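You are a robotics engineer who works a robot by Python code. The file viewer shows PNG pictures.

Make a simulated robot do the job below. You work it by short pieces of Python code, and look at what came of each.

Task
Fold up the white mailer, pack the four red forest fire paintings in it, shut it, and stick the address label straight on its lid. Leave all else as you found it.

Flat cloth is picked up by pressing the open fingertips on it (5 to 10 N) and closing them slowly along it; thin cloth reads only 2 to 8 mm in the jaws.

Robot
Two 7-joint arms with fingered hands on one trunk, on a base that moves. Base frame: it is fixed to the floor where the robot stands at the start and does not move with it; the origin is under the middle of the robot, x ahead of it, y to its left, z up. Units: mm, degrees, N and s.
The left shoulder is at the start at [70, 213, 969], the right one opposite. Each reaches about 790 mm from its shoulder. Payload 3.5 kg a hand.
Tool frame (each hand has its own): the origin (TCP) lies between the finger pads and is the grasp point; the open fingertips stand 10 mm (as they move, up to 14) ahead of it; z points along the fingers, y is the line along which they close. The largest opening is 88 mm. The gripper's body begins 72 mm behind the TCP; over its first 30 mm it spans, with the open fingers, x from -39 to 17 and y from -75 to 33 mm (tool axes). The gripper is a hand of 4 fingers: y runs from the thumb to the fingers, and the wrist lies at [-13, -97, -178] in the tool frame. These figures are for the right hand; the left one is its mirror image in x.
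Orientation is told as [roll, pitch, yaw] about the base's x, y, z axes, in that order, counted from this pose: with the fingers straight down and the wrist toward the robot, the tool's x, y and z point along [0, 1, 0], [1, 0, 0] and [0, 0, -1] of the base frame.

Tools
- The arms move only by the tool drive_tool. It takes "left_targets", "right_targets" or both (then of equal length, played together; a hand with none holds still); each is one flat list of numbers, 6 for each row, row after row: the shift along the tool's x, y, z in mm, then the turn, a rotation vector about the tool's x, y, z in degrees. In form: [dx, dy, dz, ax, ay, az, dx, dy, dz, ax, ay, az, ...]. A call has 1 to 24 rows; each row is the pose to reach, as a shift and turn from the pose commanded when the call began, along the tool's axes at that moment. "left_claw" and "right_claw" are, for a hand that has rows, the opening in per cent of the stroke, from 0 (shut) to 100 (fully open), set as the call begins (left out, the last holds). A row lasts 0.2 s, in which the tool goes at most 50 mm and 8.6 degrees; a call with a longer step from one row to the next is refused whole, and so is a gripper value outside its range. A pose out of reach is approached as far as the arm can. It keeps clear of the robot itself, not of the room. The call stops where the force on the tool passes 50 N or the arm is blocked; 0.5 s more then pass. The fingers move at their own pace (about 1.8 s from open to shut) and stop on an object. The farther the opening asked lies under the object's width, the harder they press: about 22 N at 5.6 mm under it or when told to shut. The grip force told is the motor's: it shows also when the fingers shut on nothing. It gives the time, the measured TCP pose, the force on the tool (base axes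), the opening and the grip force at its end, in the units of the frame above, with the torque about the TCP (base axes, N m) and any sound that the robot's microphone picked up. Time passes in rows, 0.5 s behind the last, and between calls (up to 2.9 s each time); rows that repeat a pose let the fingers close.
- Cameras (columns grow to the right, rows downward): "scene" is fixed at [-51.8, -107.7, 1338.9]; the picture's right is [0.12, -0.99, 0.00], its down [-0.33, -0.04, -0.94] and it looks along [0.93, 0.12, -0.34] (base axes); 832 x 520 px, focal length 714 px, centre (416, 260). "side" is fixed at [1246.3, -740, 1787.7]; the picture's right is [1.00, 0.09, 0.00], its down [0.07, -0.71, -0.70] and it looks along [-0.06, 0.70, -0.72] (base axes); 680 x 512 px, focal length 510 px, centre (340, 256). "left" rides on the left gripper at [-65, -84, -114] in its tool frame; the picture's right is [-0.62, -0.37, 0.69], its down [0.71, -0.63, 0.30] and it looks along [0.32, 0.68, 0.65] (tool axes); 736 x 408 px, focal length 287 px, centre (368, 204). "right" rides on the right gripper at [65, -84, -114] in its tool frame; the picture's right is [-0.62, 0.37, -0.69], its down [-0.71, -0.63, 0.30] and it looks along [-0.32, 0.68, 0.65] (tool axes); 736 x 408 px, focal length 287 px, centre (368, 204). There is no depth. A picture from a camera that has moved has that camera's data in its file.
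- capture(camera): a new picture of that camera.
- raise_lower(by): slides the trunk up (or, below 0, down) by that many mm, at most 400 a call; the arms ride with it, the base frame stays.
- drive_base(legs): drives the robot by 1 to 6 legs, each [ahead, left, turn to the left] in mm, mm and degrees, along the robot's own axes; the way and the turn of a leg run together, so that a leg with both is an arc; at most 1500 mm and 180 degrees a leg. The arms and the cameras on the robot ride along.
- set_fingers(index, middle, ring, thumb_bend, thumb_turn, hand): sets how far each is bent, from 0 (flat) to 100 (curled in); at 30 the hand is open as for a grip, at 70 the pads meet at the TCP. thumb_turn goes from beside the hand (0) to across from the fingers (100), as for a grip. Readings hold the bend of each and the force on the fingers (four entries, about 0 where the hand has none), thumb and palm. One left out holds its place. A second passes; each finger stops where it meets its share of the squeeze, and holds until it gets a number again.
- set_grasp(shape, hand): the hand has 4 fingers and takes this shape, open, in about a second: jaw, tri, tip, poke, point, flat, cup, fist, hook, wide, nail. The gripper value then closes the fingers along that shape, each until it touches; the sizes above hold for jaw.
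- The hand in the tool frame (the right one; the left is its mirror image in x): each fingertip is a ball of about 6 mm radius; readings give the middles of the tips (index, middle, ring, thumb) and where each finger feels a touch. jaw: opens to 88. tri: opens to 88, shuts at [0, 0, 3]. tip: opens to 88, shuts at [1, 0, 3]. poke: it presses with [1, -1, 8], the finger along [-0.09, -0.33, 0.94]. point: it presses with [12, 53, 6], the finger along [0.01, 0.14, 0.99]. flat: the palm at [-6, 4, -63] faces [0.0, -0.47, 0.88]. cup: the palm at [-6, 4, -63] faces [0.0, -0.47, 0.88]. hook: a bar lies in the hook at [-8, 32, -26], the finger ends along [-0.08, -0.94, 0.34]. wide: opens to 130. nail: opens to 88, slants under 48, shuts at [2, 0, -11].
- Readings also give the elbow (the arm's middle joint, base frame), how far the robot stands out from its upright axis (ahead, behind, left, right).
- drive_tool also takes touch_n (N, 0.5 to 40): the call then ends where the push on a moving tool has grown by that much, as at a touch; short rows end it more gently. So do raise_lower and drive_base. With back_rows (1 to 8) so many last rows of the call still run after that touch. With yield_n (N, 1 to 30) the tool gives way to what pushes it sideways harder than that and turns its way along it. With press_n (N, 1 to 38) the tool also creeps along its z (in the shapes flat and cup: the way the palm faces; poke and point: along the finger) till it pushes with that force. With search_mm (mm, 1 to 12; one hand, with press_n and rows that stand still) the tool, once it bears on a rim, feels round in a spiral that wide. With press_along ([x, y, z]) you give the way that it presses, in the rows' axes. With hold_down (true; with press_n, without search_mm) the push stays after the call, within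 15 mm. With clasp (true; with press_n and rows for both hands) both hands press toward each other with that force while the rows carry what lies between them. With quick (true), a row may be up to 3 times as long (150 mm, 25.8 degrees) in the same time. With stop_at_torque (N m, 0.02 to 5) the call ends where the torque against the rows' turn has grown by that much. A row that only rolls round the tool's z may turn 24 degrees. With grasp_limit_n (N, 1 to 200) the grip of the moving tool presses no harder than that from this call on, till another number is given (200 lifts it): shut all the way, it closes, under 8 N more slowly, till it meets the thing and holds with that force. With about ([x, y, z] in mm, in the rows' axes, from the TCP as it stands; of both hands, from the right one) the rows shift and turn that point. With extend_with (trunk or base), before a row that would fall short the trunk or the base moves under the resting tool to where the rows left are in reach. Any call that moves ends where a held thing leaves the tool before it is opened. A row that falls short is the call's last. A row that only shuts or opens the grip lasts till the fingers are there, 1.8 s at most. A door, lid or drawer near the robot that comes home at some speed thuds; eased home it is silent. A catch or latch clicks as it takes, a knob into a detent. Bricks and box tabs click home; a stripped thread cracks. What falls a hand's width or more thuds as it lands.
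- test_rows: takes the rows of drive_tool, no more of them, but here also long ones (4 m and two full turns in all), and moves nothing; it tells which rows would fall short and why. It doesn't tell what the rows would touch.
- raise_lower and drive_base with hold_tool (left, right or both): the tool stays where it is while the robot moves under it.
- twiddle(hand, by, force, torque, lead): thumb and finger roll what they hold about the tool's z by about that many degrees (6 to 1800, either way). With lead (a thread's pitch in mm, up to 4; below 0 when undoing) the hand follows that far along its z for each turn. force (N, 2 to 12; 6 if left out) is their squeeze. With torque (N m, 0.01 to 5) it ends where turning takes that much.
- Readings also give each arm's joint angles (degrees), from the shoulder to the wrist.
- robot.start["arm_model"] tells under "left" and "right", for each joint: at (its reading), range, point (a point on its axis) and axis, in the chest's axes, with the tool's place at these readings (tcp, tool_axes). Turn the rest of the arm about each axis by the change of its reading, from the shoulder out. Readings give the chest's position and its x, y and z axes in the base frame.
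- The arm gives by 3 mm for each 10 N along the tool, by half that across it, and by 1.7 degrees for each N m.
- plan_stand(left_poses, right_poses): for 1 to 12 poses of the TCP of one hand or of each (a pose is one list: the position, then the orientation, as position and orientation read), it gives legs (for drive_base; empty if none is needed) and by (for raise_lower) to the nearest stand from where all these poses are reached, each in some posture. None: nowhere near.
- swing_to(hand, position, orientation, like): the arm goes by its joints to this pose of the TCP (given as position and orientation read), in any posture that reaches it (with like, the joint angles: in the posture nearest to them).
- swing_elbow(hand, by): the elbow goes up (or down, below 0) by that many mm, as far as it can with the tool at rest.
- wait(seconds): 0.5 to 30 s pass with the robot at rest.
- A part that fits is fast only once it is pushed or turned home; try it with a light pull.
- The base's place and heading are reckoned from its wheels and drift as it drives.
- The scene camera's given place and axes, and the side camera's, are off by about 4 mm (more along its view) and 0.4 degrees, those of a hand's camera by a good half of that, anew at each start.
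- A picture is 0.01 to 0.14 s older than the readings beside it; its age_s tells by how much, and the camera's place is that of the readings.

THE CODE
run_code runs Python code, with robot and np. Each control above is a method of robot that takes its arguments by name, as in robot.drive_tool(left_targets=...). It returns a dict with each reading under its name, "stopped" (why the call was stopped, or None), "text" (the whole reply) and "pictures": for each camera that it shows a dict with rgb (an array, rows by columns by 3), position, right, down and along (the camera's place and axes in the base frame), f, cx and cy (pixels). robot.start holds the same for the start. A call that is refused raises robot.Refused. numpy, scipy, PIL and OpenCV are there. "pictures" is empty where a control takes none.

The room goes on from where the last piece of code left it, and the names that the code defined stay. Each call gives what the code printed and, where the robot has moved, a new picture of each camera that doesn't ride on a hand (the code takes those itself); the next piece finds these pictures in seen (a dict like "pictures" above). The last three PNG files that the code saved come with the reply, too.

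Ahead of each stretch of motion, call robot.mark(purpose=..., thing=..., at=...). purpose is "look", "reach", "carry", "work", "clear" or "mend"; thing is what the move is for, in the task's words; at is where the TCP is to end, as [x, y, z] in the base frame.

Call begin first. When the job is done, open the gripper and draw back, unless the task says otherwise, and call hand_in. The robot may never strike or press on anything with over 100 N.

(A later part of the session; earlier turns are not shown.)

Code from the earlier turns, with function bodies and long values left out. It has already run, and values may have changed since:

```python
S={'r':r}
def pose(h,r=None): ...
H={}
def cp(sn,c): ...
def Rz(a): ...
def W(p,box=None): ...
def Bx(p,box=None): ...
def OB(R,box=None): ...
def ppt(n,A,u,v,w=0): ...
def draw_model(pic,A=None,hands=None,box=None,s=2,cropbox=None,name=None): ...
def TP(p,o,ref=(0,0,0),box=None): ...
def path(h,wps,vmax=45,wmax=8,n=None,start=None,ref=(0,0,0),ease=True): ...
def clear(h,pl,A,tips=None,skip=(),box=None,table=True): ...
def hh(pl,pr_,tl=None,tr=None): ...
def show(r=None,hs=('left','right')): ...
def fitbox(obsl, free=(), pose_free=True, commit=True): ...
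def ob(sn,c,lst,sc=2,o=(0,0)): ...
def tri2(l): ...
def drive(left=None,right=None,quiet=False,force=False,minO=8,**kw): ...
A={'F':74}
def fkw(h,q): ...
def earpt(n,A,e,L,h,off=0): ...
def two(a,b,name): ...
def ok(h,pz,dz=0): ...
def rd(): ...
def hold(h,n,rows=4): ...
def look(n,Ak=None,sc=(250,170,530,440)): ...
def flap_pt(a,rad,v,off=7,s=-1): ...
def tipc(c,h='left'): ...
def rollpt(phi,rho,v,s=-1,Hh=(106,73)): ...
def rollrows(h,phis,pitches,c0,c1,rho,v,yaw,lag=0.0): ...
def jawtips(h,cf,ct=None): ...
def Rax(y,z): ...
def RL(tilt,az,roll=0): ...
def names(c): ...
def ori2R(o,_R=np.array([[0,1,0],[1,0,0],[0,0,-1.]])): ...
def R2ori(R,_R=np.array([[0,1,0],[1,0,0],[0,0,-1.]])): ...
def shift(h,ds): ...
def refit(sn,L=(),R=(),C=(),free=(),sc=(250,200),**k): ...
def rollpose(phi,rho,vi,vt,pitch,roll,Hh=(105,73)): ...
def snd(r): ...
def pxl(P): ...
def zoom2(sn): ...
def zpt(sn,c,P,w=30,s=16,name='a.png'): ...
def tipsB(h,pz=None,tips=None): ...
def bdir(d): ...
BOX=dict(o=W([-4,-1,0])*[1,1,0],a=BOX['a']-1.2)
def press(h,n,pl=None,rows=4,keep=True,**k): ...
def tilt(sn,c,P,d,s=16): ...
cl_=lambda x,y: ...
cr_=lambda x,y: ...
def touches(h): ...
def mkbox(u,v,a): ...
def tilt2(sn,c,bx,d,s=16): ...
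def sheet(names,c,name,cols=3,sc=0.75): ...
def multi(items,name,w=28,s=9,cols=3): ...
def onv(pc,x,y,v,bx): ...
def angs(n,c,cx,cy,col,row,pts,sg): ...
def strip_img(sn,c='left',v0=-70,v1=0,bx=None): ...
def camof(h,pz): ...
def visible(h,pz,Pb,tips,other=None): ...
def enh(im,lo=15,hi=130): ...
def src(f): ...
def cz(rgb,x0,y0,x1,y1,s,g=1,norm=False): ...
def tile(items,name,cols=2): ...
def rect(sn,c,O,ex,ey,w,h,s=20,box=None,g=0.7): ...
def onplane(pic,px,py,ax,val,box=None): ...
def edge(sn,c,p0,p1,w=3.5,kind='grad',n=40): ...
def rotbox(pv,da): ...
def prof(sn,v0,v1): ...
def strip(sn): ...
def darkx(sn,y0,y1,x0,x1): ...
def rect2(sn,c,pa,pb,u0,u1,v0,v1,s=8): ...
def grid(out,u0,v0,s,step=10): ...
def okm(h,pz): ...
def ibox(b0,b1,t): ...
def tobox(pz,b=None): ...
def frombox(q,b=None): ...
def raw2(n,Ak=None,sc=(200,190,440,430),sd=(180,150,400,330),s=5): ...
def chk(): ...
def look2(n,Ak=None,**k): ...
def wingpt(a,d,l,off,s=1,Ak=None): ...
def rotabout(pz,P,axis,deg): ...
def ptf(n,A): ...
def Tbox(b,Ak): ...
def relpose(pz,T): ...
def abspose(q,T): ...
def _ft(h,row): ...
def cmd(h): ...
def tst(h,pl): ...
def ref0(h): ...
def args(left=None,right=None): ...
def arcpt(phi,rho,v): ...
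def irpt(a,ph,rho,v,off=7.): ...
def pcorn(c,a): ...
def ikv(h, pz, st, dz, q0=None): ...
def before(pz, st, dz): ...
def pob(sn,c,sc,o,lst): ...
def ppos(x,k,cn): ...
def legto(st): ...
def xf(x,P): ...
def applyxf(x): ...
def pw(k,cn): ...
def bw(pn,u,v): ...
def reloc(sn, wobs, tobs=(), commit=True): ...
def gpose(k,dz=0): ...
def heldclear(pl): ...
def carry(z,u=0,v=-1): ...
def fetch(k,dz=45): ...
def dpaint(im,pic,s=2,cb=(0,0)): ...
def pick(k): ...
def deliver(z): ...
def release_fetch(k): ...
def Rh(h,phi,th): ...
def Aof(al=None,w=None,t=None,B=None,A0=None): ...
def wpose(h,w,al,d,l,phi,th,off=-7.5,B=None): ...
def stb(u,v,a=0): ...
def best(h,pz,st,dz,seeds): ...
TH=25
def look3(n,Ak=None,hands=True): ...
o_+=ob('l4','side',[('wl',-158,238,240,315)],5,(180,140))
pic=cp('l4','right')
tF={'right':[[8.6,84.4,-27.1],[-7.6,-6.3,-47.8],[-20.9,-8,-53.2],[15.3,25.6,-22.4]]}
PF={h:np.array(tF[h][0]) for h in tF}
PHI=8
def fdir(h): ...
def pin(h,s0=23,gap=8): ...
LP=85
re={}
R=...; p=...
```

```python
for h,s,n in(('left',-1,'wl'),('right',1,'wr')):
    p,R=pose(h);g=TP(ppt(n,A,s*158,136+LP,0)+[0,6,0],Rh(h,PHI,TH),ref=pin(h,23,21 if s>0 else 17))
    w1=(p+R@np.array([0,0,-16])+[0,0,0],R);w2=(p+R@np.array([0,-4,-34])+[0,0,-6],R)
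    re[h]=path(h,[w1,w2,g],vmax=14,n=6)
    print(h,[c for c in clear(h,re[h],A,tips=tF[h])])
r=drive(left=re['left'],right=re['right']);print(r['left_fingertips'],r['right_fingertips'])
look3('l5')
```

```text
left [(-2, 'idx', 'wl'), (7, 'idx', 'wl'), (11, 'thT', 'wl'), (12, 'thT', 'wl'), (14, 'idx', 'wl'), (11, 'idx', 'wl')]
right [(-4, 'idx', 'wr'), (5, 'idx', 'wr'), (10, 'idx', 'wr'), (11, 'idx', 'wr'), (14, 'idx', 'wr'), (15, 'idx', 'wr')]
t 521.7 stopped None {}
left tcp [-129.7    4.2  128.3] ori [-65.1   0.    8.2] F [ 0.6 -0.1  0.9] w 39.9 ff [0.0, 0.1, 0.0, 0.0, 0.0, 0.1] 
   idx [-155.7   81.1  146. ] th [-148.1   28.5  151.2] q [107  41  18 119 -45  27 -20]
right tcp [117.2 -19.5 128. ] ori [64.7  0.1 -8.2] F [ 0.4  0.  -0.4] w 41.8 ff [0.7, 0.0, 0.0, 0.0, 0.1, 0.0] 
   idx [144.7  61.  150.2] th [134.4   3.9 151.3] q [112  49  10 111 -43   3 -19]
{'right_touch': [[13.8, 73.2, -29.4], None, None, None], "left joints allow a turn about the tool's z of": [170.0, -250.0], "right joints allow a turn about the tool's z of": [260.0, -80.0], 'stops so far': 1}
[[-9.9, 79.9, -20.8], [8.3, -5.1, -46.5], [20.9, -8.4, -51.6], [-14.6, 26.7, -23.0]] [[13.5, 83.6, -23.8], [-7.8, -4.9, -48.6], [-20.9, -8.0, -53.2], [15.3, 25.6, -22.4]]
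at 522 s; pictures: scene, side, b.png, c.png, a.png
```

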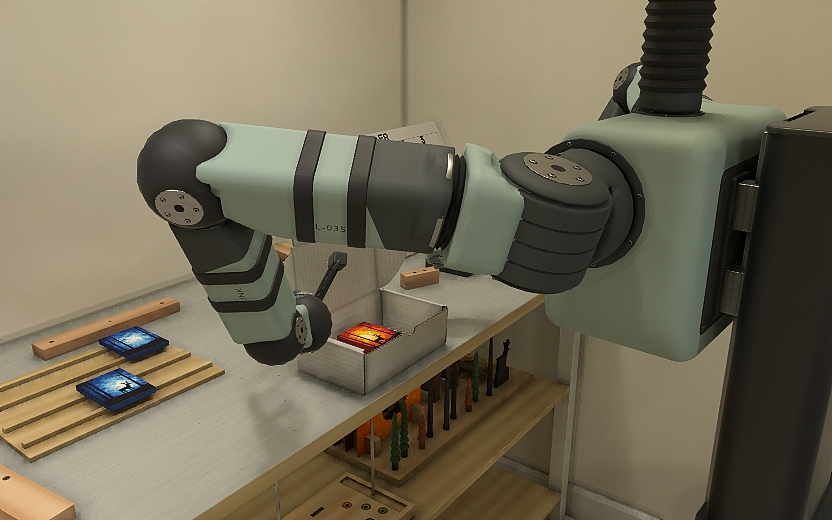

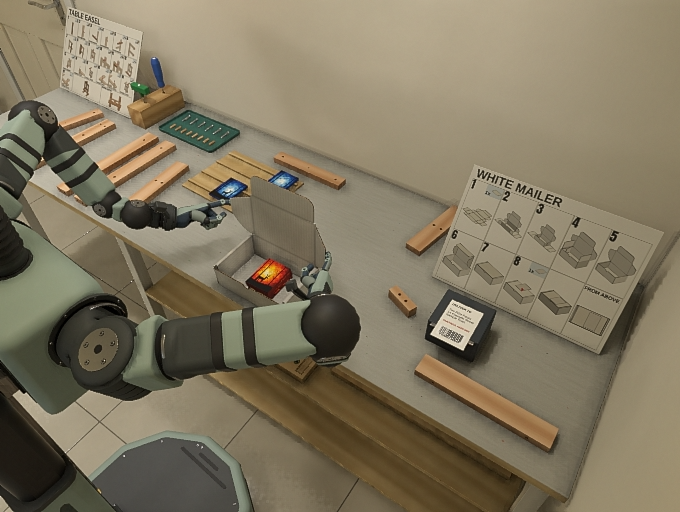

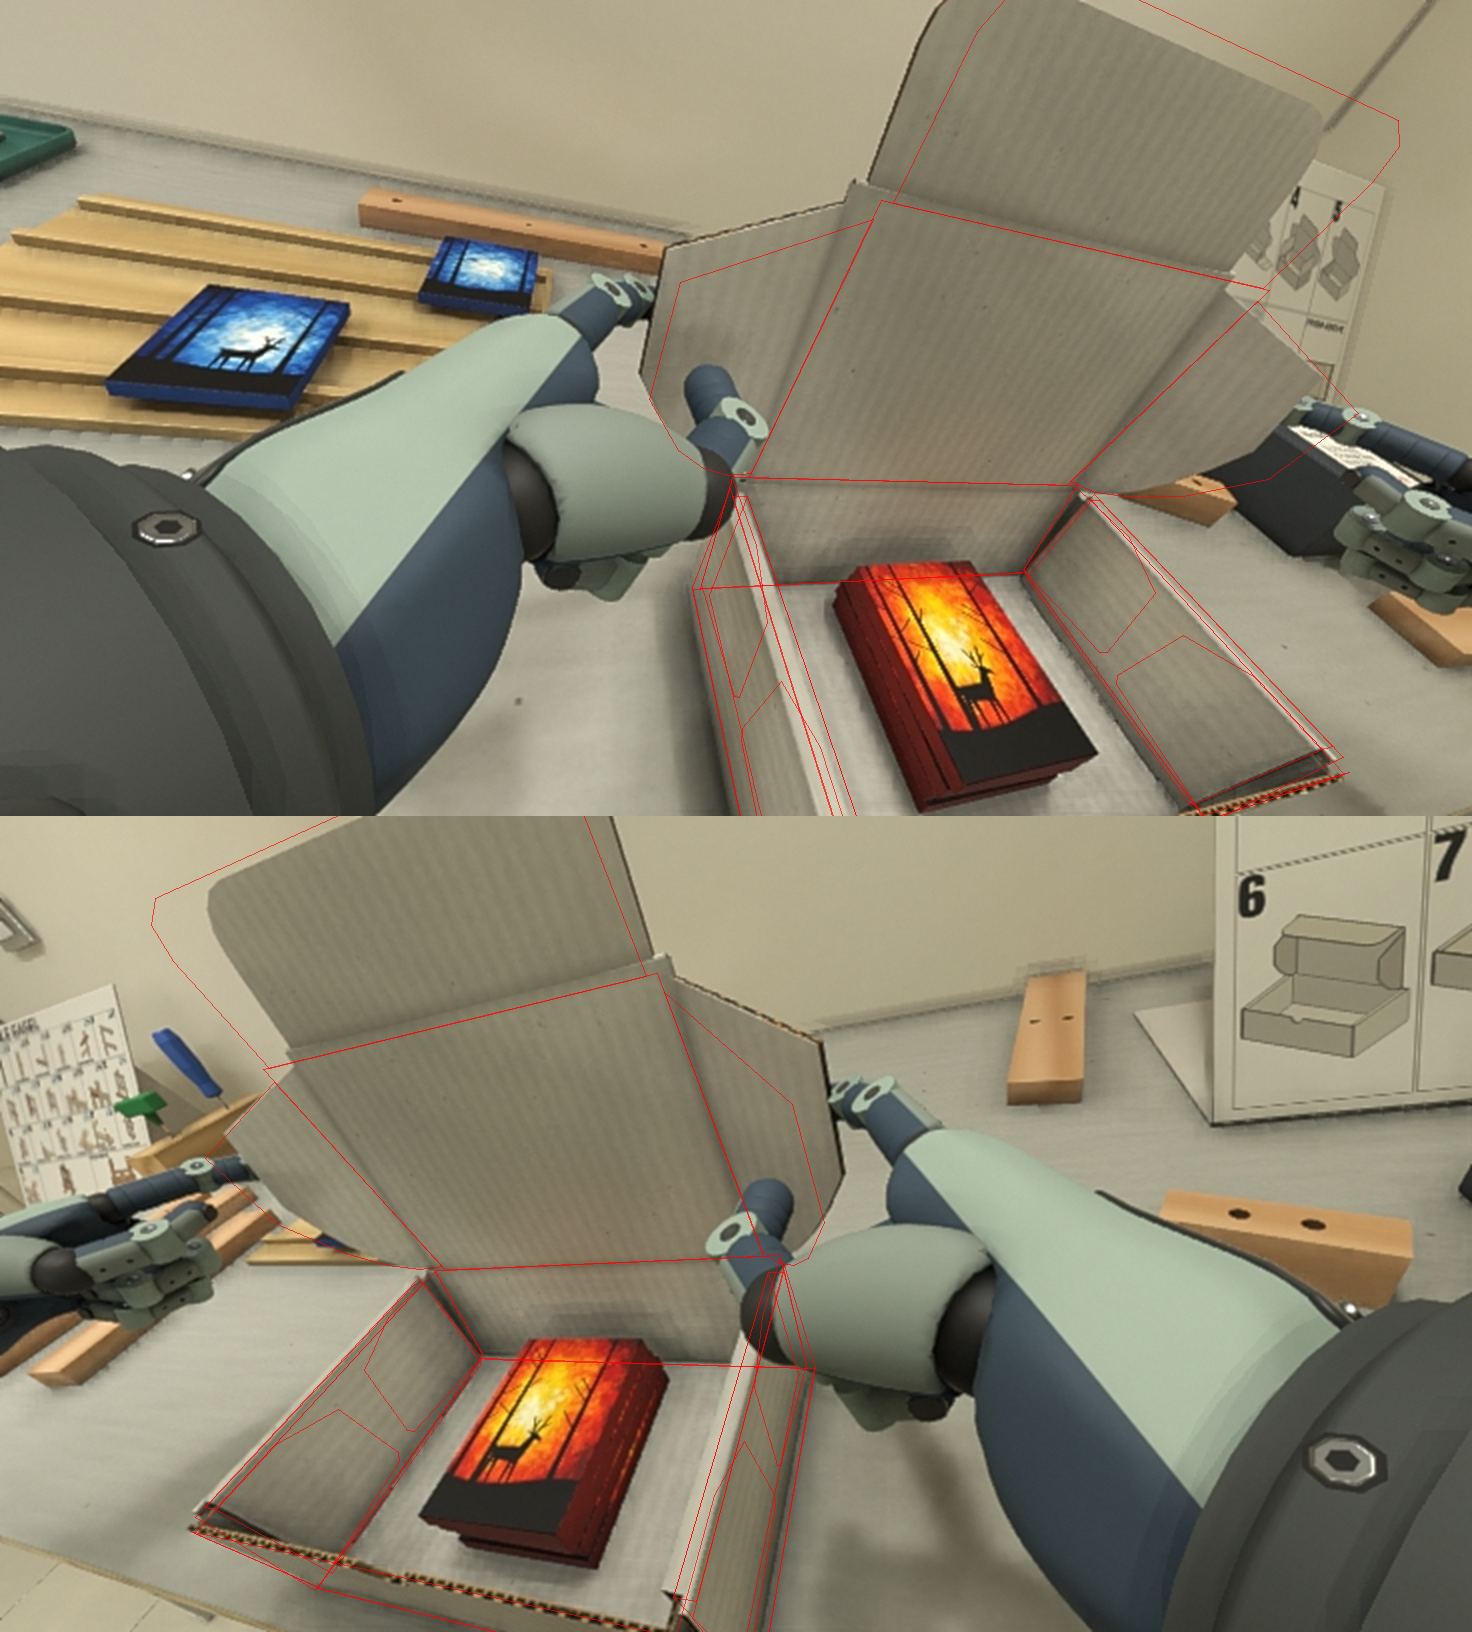

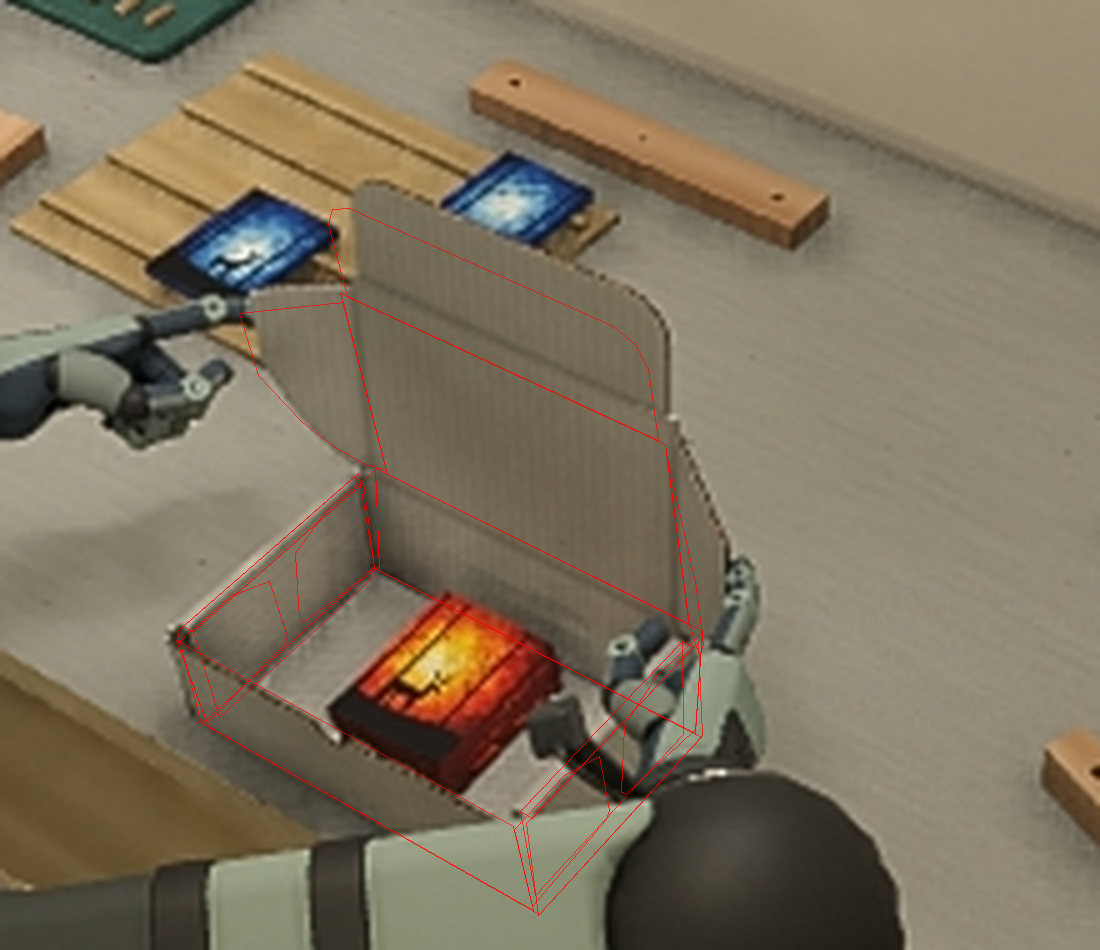

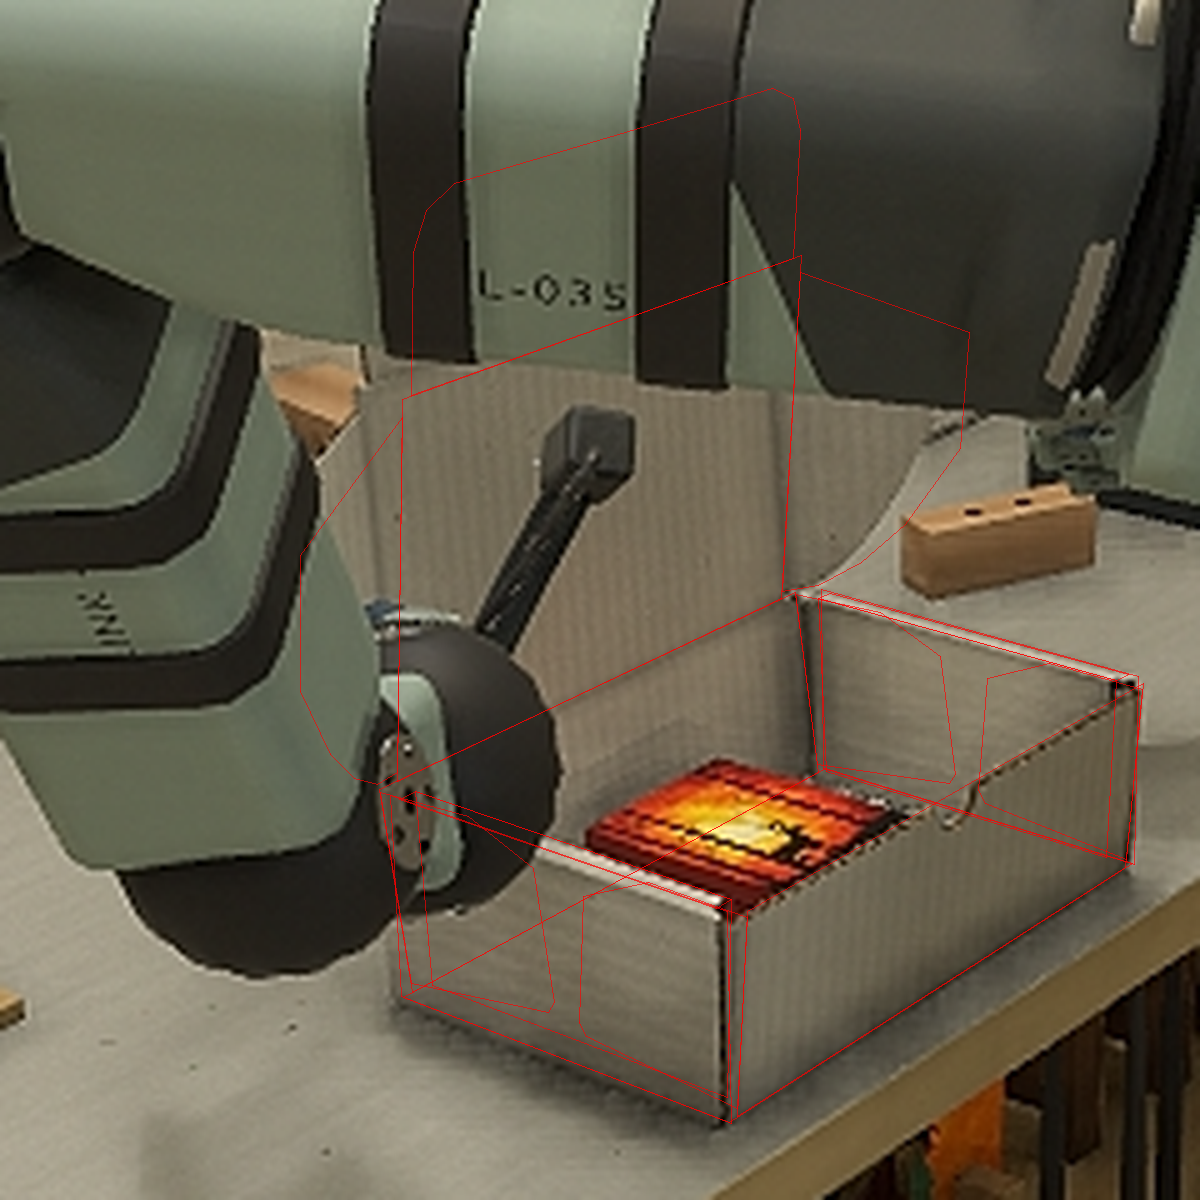

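```python
o_=ob('l5','left',[('lid',-97,266,853,181),('lid',97,266,1236,272),('wl',-158,238,666,246),('wl',-158,194,640,372),('wr',158,238,1321,374),('base',101,66,1024,573),('base',-101,66,776,583)])
o_+=ob('l5','right',[('lid',97,266,668,140),('lid',-97,266,287,238),('wr',158,238,821,228),('wr',158,194,845,355),('wl',-158,238,224,315),('base',-101,66,481,542)])
o_+=ob('l5','scene',[('base',-110,-68,724,1124),('base',-110,68,396,1001),('base',110,-68,1130,862)],5,(220,170))
fitbox(o_,free=('B','lid','wl','wr'))
for h,s,n in(('left',-1,'wl'),('right',1,'wr')):
    p,R=pose(h);print(h,[((W(ppt(n,A,s*158,l,0))-p)@R).round(1) for l in(194,215,238)],[ppt(n,A,s*158,l,0).round() for l in(194,238)],tipsB(h)[0])
p,R=pose('right');print(Bx(p+R@np.array([13.8,73.2,-29.4])))
T1=tri2([('l5','left',666/2,246/2),('l5','right',224/2,315/2)]);T2=tri2([('l5','left',1321/2,374/2),('l5','right',821/2,228/2)]);print(T1,T2)
two(cz(H['l5']['left']['rgb'],250,100,400,220,7),cz(H['l5']['right']['rgb'],350,90,500,210,7),'b.png')
```

```text
box in BOX0 [-81.5 -21.3   0. ] -3.2 {'B': np.float64(84.0), 'lid': np.float64(2.6), 'wl': np.float64(12.2), 'wr': np.float64(30.4)} res [  1.4  -0.8  -1.   -0.7  -1.    0.7  -0.7   1.2   1.3  -1.   -4.6  -0.1 -35.7   2.5   0.1   1.4   1.4   0.2   0.7   0.1   0.4   2.    1.5   3.
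   3.1   0.3  -0.1  -0.   -0.6  -0.8   0.2  -0. ]
left [array([  8.4,  64.7, -18.1]), array([-10.7,  66. , -26.8]), array([-31.6,  67.3, -36.3])] [array([-157.,   65.,  128.]), array([-157.,   67.,  172.])] [-153.6   80.5  146. ]
right [array([ -7.4,  70.8, -19.1]), array([ 11.6,  71.9, -27.9]), array([ 32.5,  73.2, -37.6])] [array([150.,  47., 129.]), array([150.,  49., 173.])] [146.8  60.2 150.2]
[150.2  49.2 152.9]
(array([905.2, 213.8, 974.4]), [np.float64(1.308009874364127), np.float64(1.3080098743642115)]) (array([1156.5,   40.9,  973. ]), [np.float64(0.630603873071249), np.float64(0.630603873071263)])
at 522 s; pictures: b.png
```

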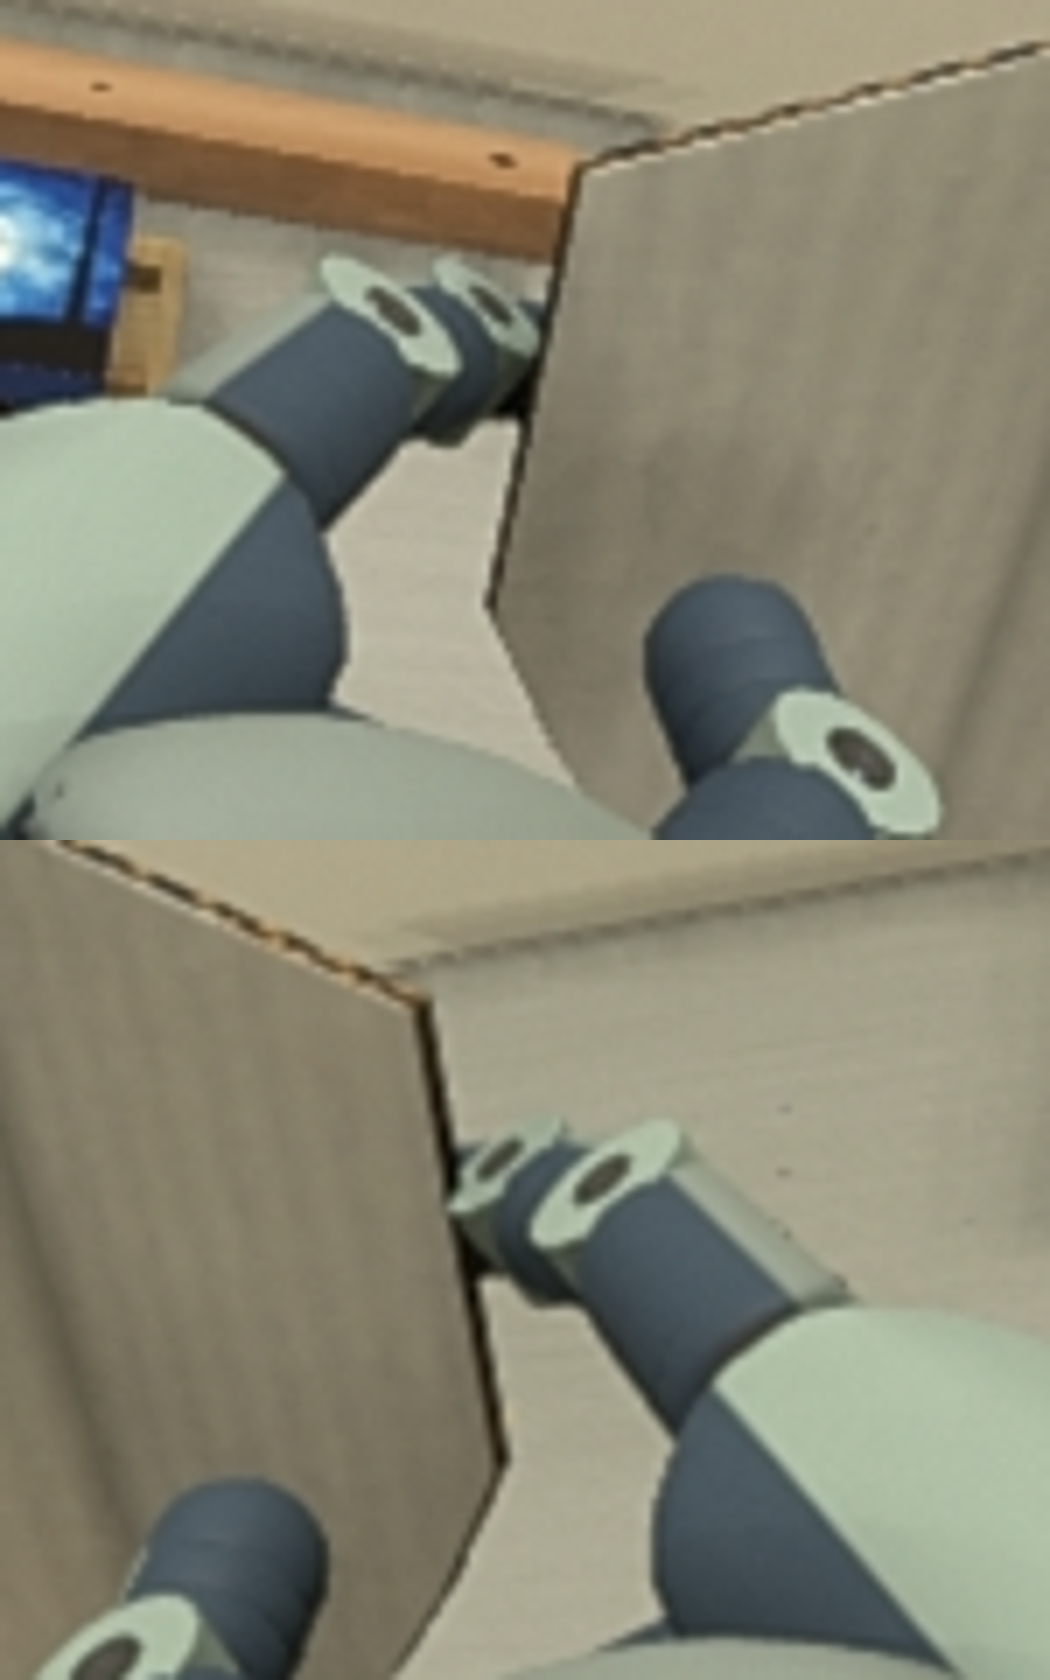

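```python
tF={'right':[[12,83.5,-23.8],[-7.6,-6.3,-47.8],[-20.9,-8,-53.2],[15.3,25.6,-22.4]]};tF['left']=(np.array(tF['right'])*[-1,1,1]).tolist()
PF={h:np.array(tF[h][0]) for h in tF};PHI=18;LP=89
sg={'left':-1,'right':1};wn={'left':'wl','right':'wr'}
PIN={h:np.array([sg[h]*11.5,61,-35.3]) for h in sg}
AL0=180-A['B']-A['lid'];print(AL0)
seat={};clap={};low={}
for h in sg:
    s=sg[h];n=wn[h];p,R=pose(h);E=ppt(n,A,s*158,136+LP,0)
    seat[h]=path(h,[(p+Rz(BOX['a'])@np.array([s*6,1,2]),R),TP(E+[s*5,0,0],Rh(h,PHI,TH),ref=PIN[h])],ref=PIN[h],n=3)+[TP(E+[s*.5,0,0],Rh(h,PHI,TH),ref=PIN[h])]
    out=[];As=[];w0=A[n]
    for f in (.2,.4,.6,.8,1):
        w=w0+(62-w0)*f;Ak=Aof(AL0,w);out.append(TP(ppt(n,Ak,s*158,136+LP,0)+[0,10*f,0],Rh(h,PHI,TH),ref=PIN[h]));As.append(Ak)
    tp=Bx(out[-1][0]+out[-1][1]@PF[h])-[0,10,0];Rw,tw=ptf(n,As[-1]);q=Rw.T@(tp-tw-[0,0,1]);print(h,'tip on wing',q)
    d0=abs(q[0])-97;l0=q[1]-136
    for f in (1/3,2/3,1):
        w=62+36*f;Ak=Aof(AL0-3*f,w);out.append(TP(wingpt(w,d0-4.5*f,136+l0,-7.2,s,Ak)+[0,10,0],Rh(h,PHI-8*f,TH+5*f),ref=PF[h]));As.append(Ak)
    clap[h]=out
    print([Bx(p+R@PF[h]).round().tolist() for p,R in seat[h]+out])
    low[h]=[];As=[]
    for al in np.linspace(AL0-3,38,8)[1:]:
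        Ak=Aof(al,98);low[h].append(TP(wingpt(98,d0-4.5,136+l0,-7.2,s,Ak),Rh(h,PHI-8,TH+5),ref=PF[h]));As.append(Ak)
    print(clear(h,low[h],As,tips=tF[h],skip=('idxT','idx')),[Bx(p+R@PF[h]).round().tolist() for p,R in low[h]][-1],[ok(h,pz)[1:] for pz in low[h]])
print(min(hh(clap['left'],clap['right'],tF['left'],tF['right'])))
```

```text
93.3666925373342
left tip on wing [-134.5  222.1   -8.9]
[[-163.0, 86.0, 153.0], [-163.0, 87.0, 154.0], [-158.0, 91.0, 155.0], [-154.0, 91.0, 155.0], [-150.0, 83.0, 155.0], [-146.0, 76.0, 156.0], [-139.0, 69.0, 156.0], [-131.0, 64.0, 157.0], [-122.0, 60.0, 157.0], [-114.0, 55.0, 157.0], [-107.0, 52.0, 156.0], [-100.0, 51.0, 156.0]]
[(22, 'thT', 'wl'), (21, 'thT', 'wl'), (19, 'thT', 'wl'), (19, 'thT', 'wl'), (12, 'ring', 'F'), (6, 'ring', 'F'), (3, 'mid', 'F')] [-100.0, -14.0, 96.0] [(0, 14), (0, 13), (0, 12), (0, 12), (0, 13), (0, 13), (0, 15)]
right tip on wing [134.5 222.1  -8.9]
[[155.0, 62.0, 153.0], [155.0, 65.0, 155.0], [151.0, 73.0, 156.0], [147.0, 73.0, 156.0], [143.0, 70.0, 156.0], [138.0, 67.0, 157.0], [134.0, 64.0, 157.0], [128.0, 62.0, 157.0], [122.0, 60.0, 157.0], [114.0, 55.0, 157.0], [107.0, 52.0, 156.0], [100.0, 51.0, 156.0]]
[(22, 'thT', 'wr'), (21, 'thT', 'wr'), (19, 'thT', 'wr'), (19, 'thT', 'wr'), (12, 'ring', 'F'), (6, 'ring', 'F'), (3, 'mid', 'F')] [100.0, -14.0, 96.0] [(0, 21), (0, 19), (0, 19), (0, 18), (0, 18), (0, 19), (0, 20)]
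(161, 'thT', 'thT')
at 522 s; pictures: none, as the robot has not moved
```

```python
robot.mark(purpose='work',thing='white mailer lid wings',at=list(map(float,clap['right'][-1][0])))
r=drive(left=seat['left']+clap['left'][:5],right=seat['right']+clap['right'][:5]);print(r['left_fingertips'][0],r['right_fingertips'][0])
look3('l6',Aof(AL0,62))
```

```text
t 524.3 stopped None {}
left tcp [-81.8 -11.8 137.6] ori [-65.1   0.2  18.1] F [-2.8 -0.6 -0.7] w 45.2 ff [2.5, 0.0, 0.0, 0.0, 0.0, 0.1] 
   idx [-126.7   63.6  155.4] th [-104.1    9.1  160.4] q [100  34  26 126 -52  51 -27]
right tcp [ 83.3 -13.8 135.9] ori [ 65.3   0.1 -18.1] F [ 1.7  0.  -1.2] w 43.0 ff [2.7, 0.1, 0.0, 0.1, 0.0, 0.0] 
   idx [126.   59.3 155.6] th [104.6   6.3 159.1] q [110  46  16 120 -44  23 -20]
{'left_touch': [[-10.5, 62.9, -35.2], None, None, None], 'right_touch': [[11.9, 80.6, -20.6], None, None, None], "left joints allow a turn about the tool's z of": [210.0, 0.0], "right joints allow a turn about the tool's z of": [250.0, -180.0], 'stops so far': 1}
[-8.4, 85.5, -25.1] [10.6, 82.7, -24.5]
at 524 s; pictures: scene, side, b.png, c.png, a.png
```

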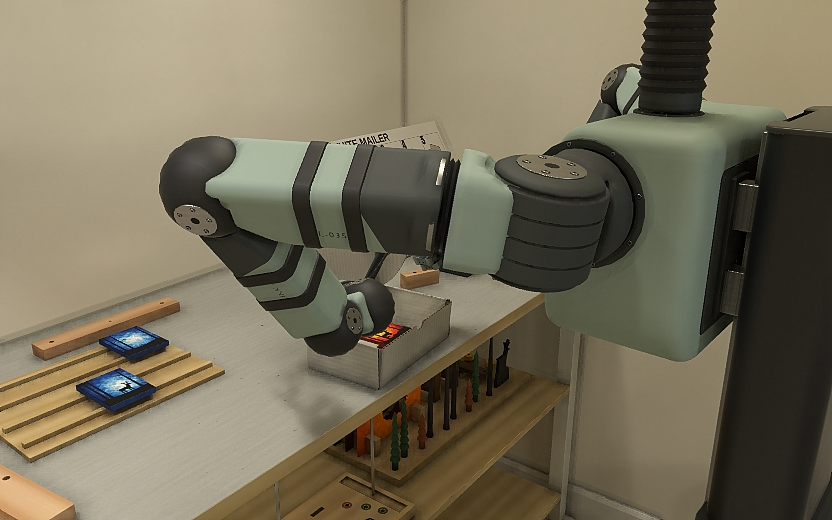

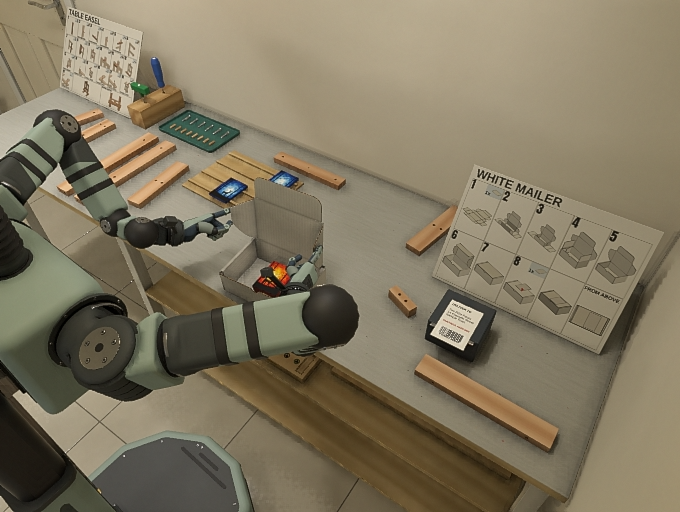

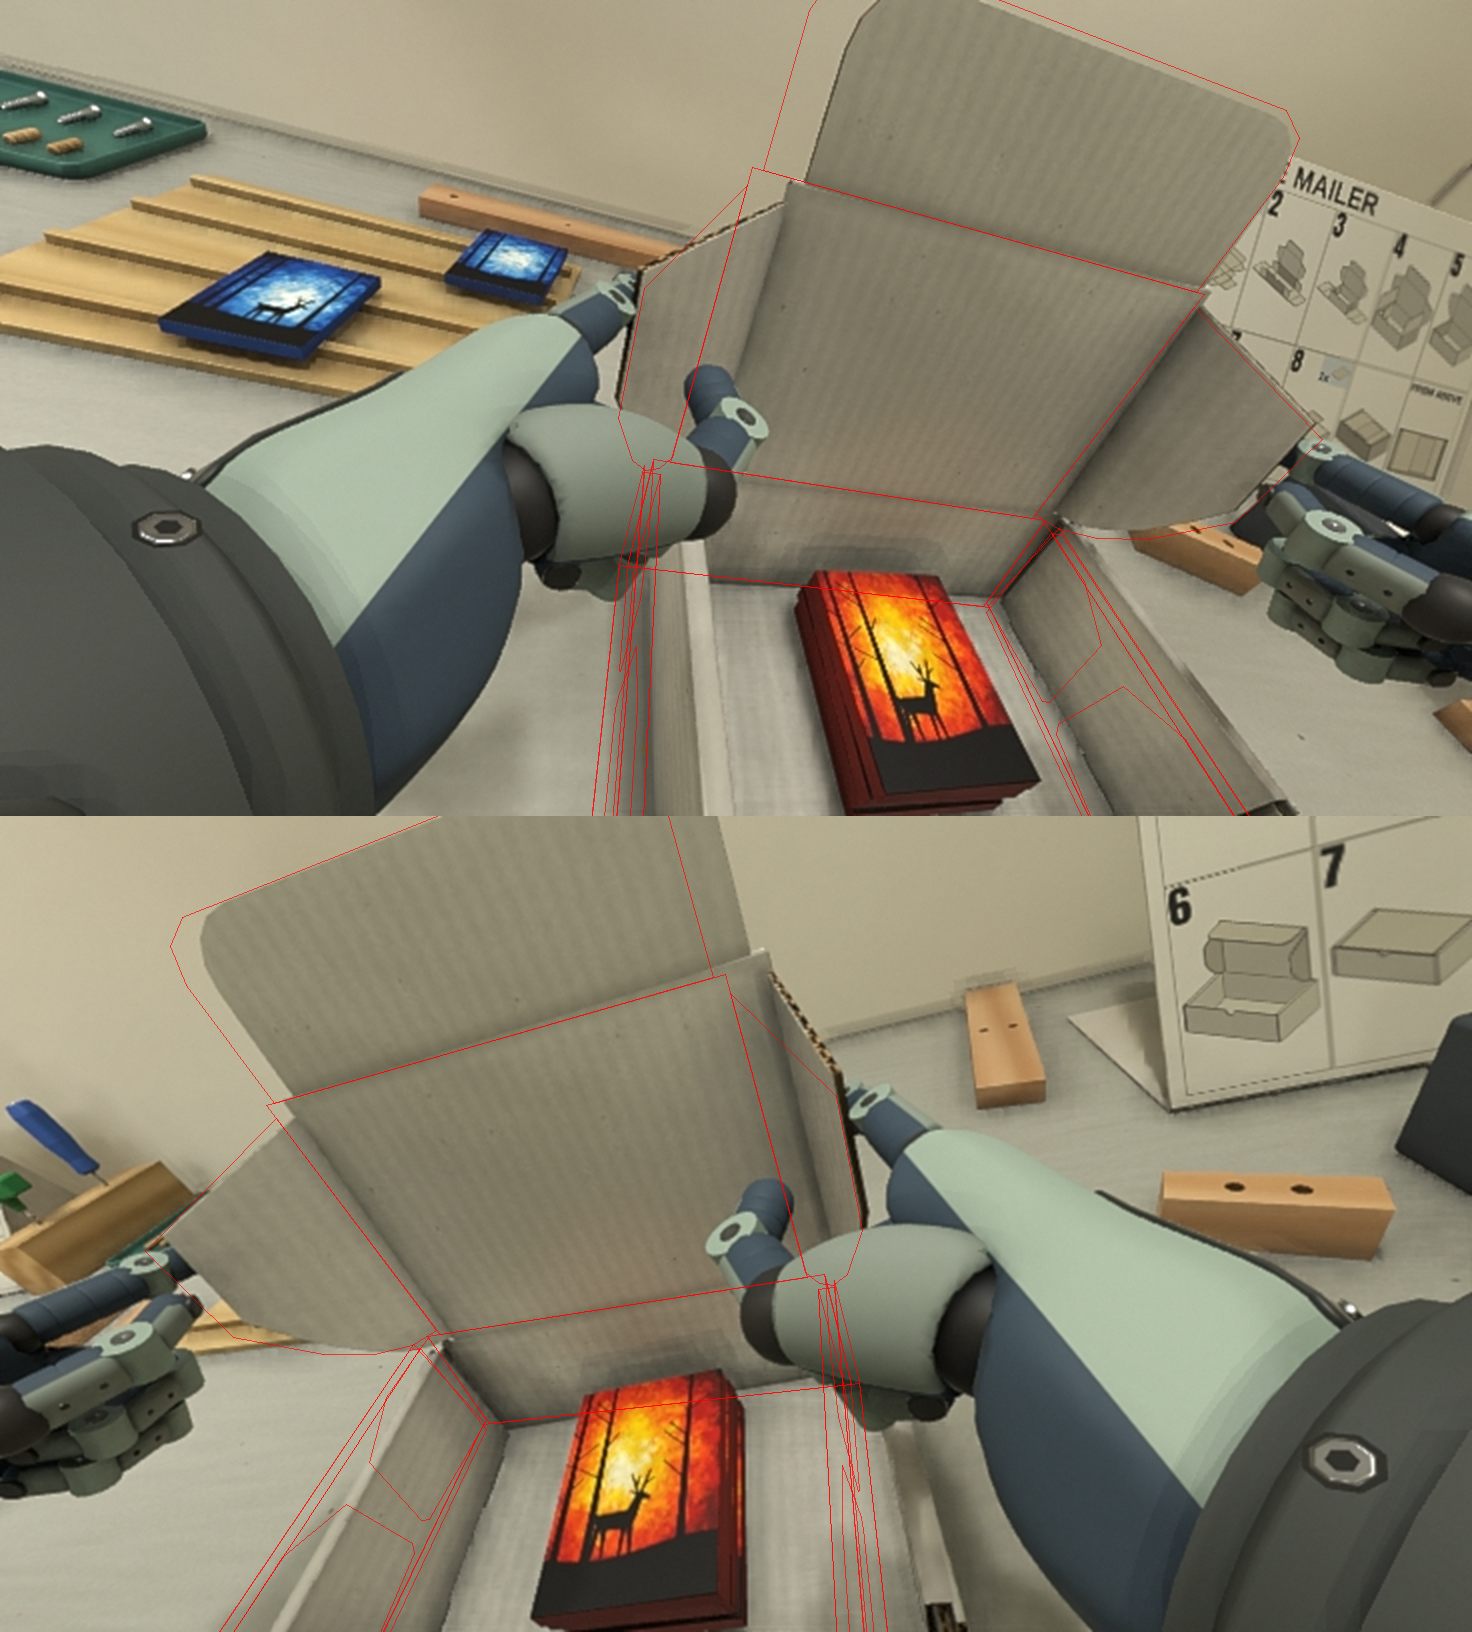

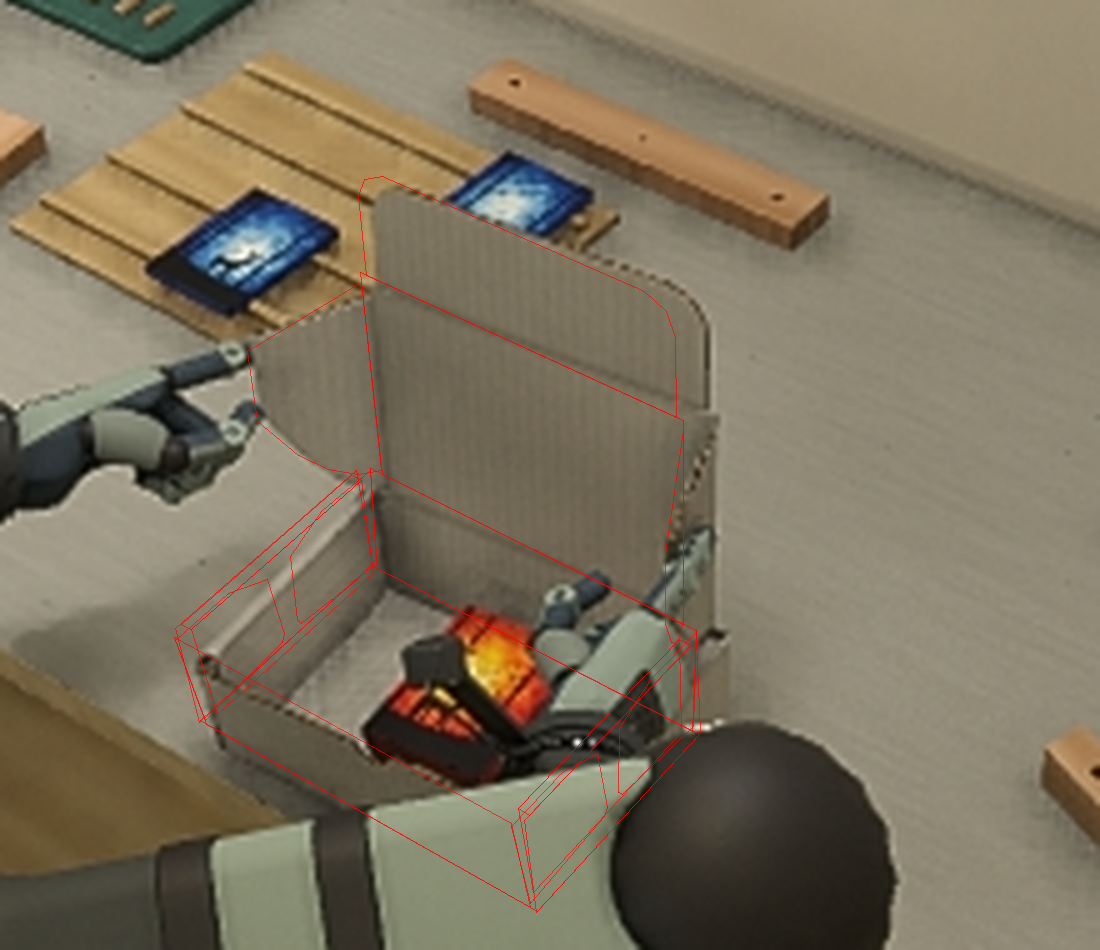

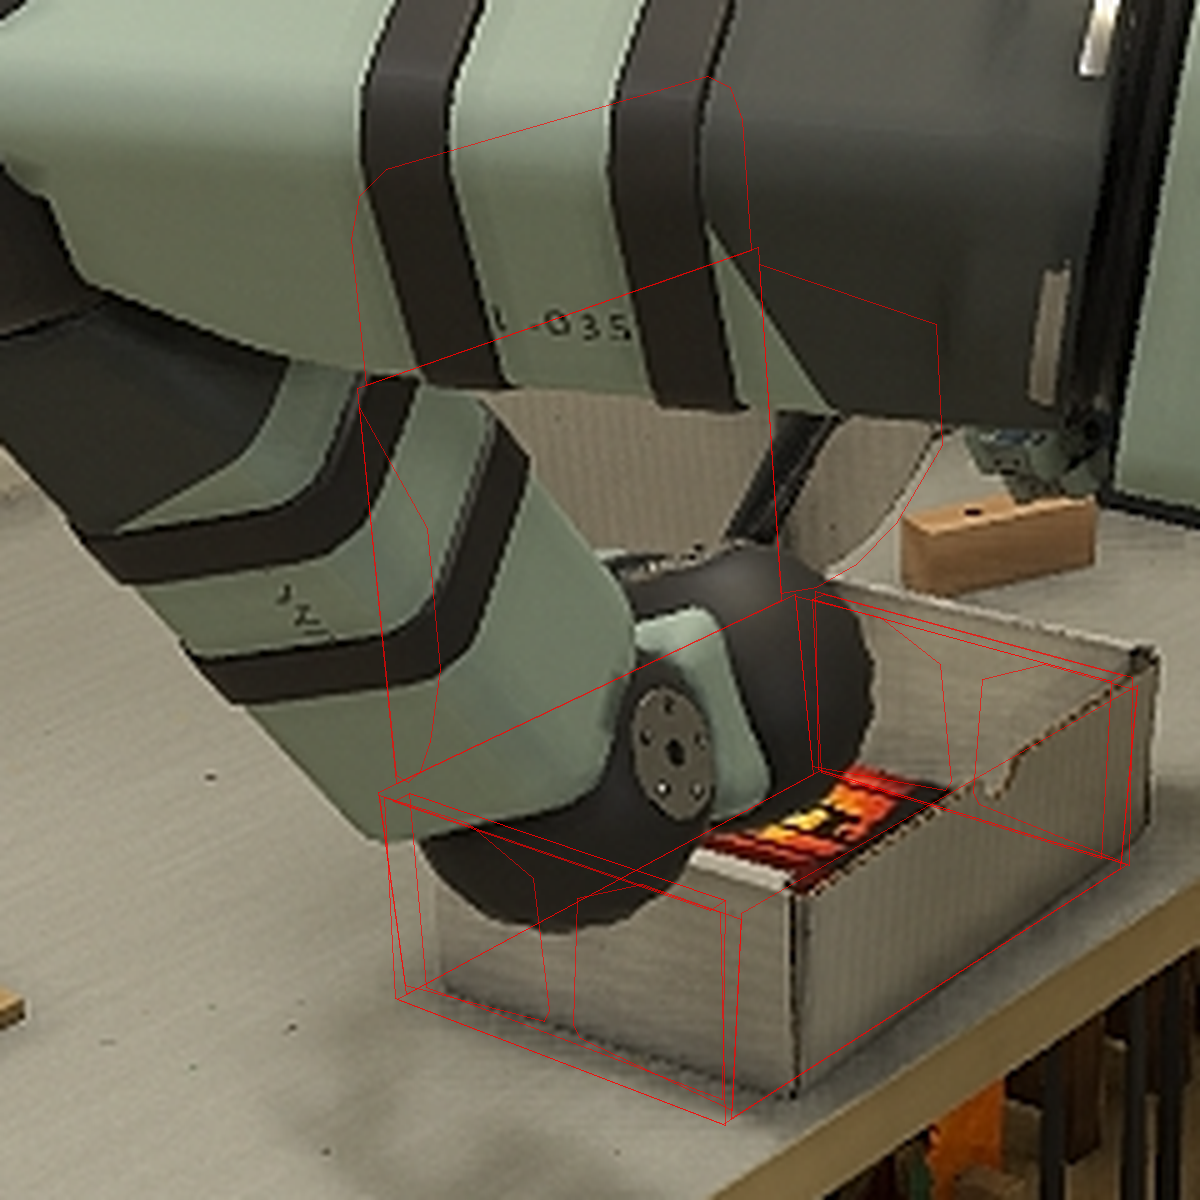

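```python
o_=ob('l6','left',[('lid',-97,266,790,181),('lid',97,266,1211,289),('wl',-158,238,640,270),('wl',-158,194,618,404),('wr',158,238,1314,423),('base',101,66,1001,597)])
o_+=ob('l6','right',[('lid',97,266,768,134),('lid',-97,266,283,287),('wr',158,238,841,259),('wr',158,194,866,412),('wl',-158,238,160,422),('base',-101,66,508,614)])
o_+=ob('l6','scene',[('base',-110,-68,792,1098),('base',-110,68,443,990),('base',110,-68,1148,828)],5,(220,170))
A['wl']=50;A['wr']=70
fitbox(o_,free=('B','lid','wl','wr'))
def onwing(h):
    p,R=pose(h);t=S['r'][h+'_fingertips'][0];Rw,tw=ptf(wn[h],A);q=Rw.T@(Bx(p+R@t)-tw-[0,0,1]);return np.array([abs(q[0])-97,q[1]-136,q[2]])
for h in sg:
    p,R=pose(h);print(h,'tip d,l,off',onwing(h),tipsB(h)[0],OB(R),[((W(ppt(wn[h],A,sg[h]*158,l,0))-p)@R).round(1) for l in(215,225)])
look3('l6')
```

```text
box in BOX0 [-61.9 -21.4   0. ] 1.05 {'B': np.float64(85.0), 'lid': np.float64(-0.7), 'wl': np.float64(38.9), 'wr': np.float64(76.9)} res [ 0.6  0.4 -0.9  0.4  0.2  1.7 -0.8 -0.1  1.3  0.5 -3.3 -0.1 -1.4  3.   2.  -0.5 -0.6  0.6  0.2 -7.3  0.1 -0.3  1.8  0.9  0.4 -0.2 -0.2 -0.9 -0.2
  0.5]
left tip d,l,off [ 39.4  85.3 -21.3] [-141.1   73.3  155.4] [-65.1   0.2  13.8] [array([ -0.8,  56.6, -33.3]), array([-10. ,  57.5, -37.3])]
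right tip d,l,off [33.3 83.2 -6.2] [110.6  50.3 155.6] [ 65.3   0.1 -22.4] [array([  4.7,  56.3, -34.1]), array([ 13.9,  57.2, -37.9])]
at 527 s; pictures: b.png, c.png, a.png
```

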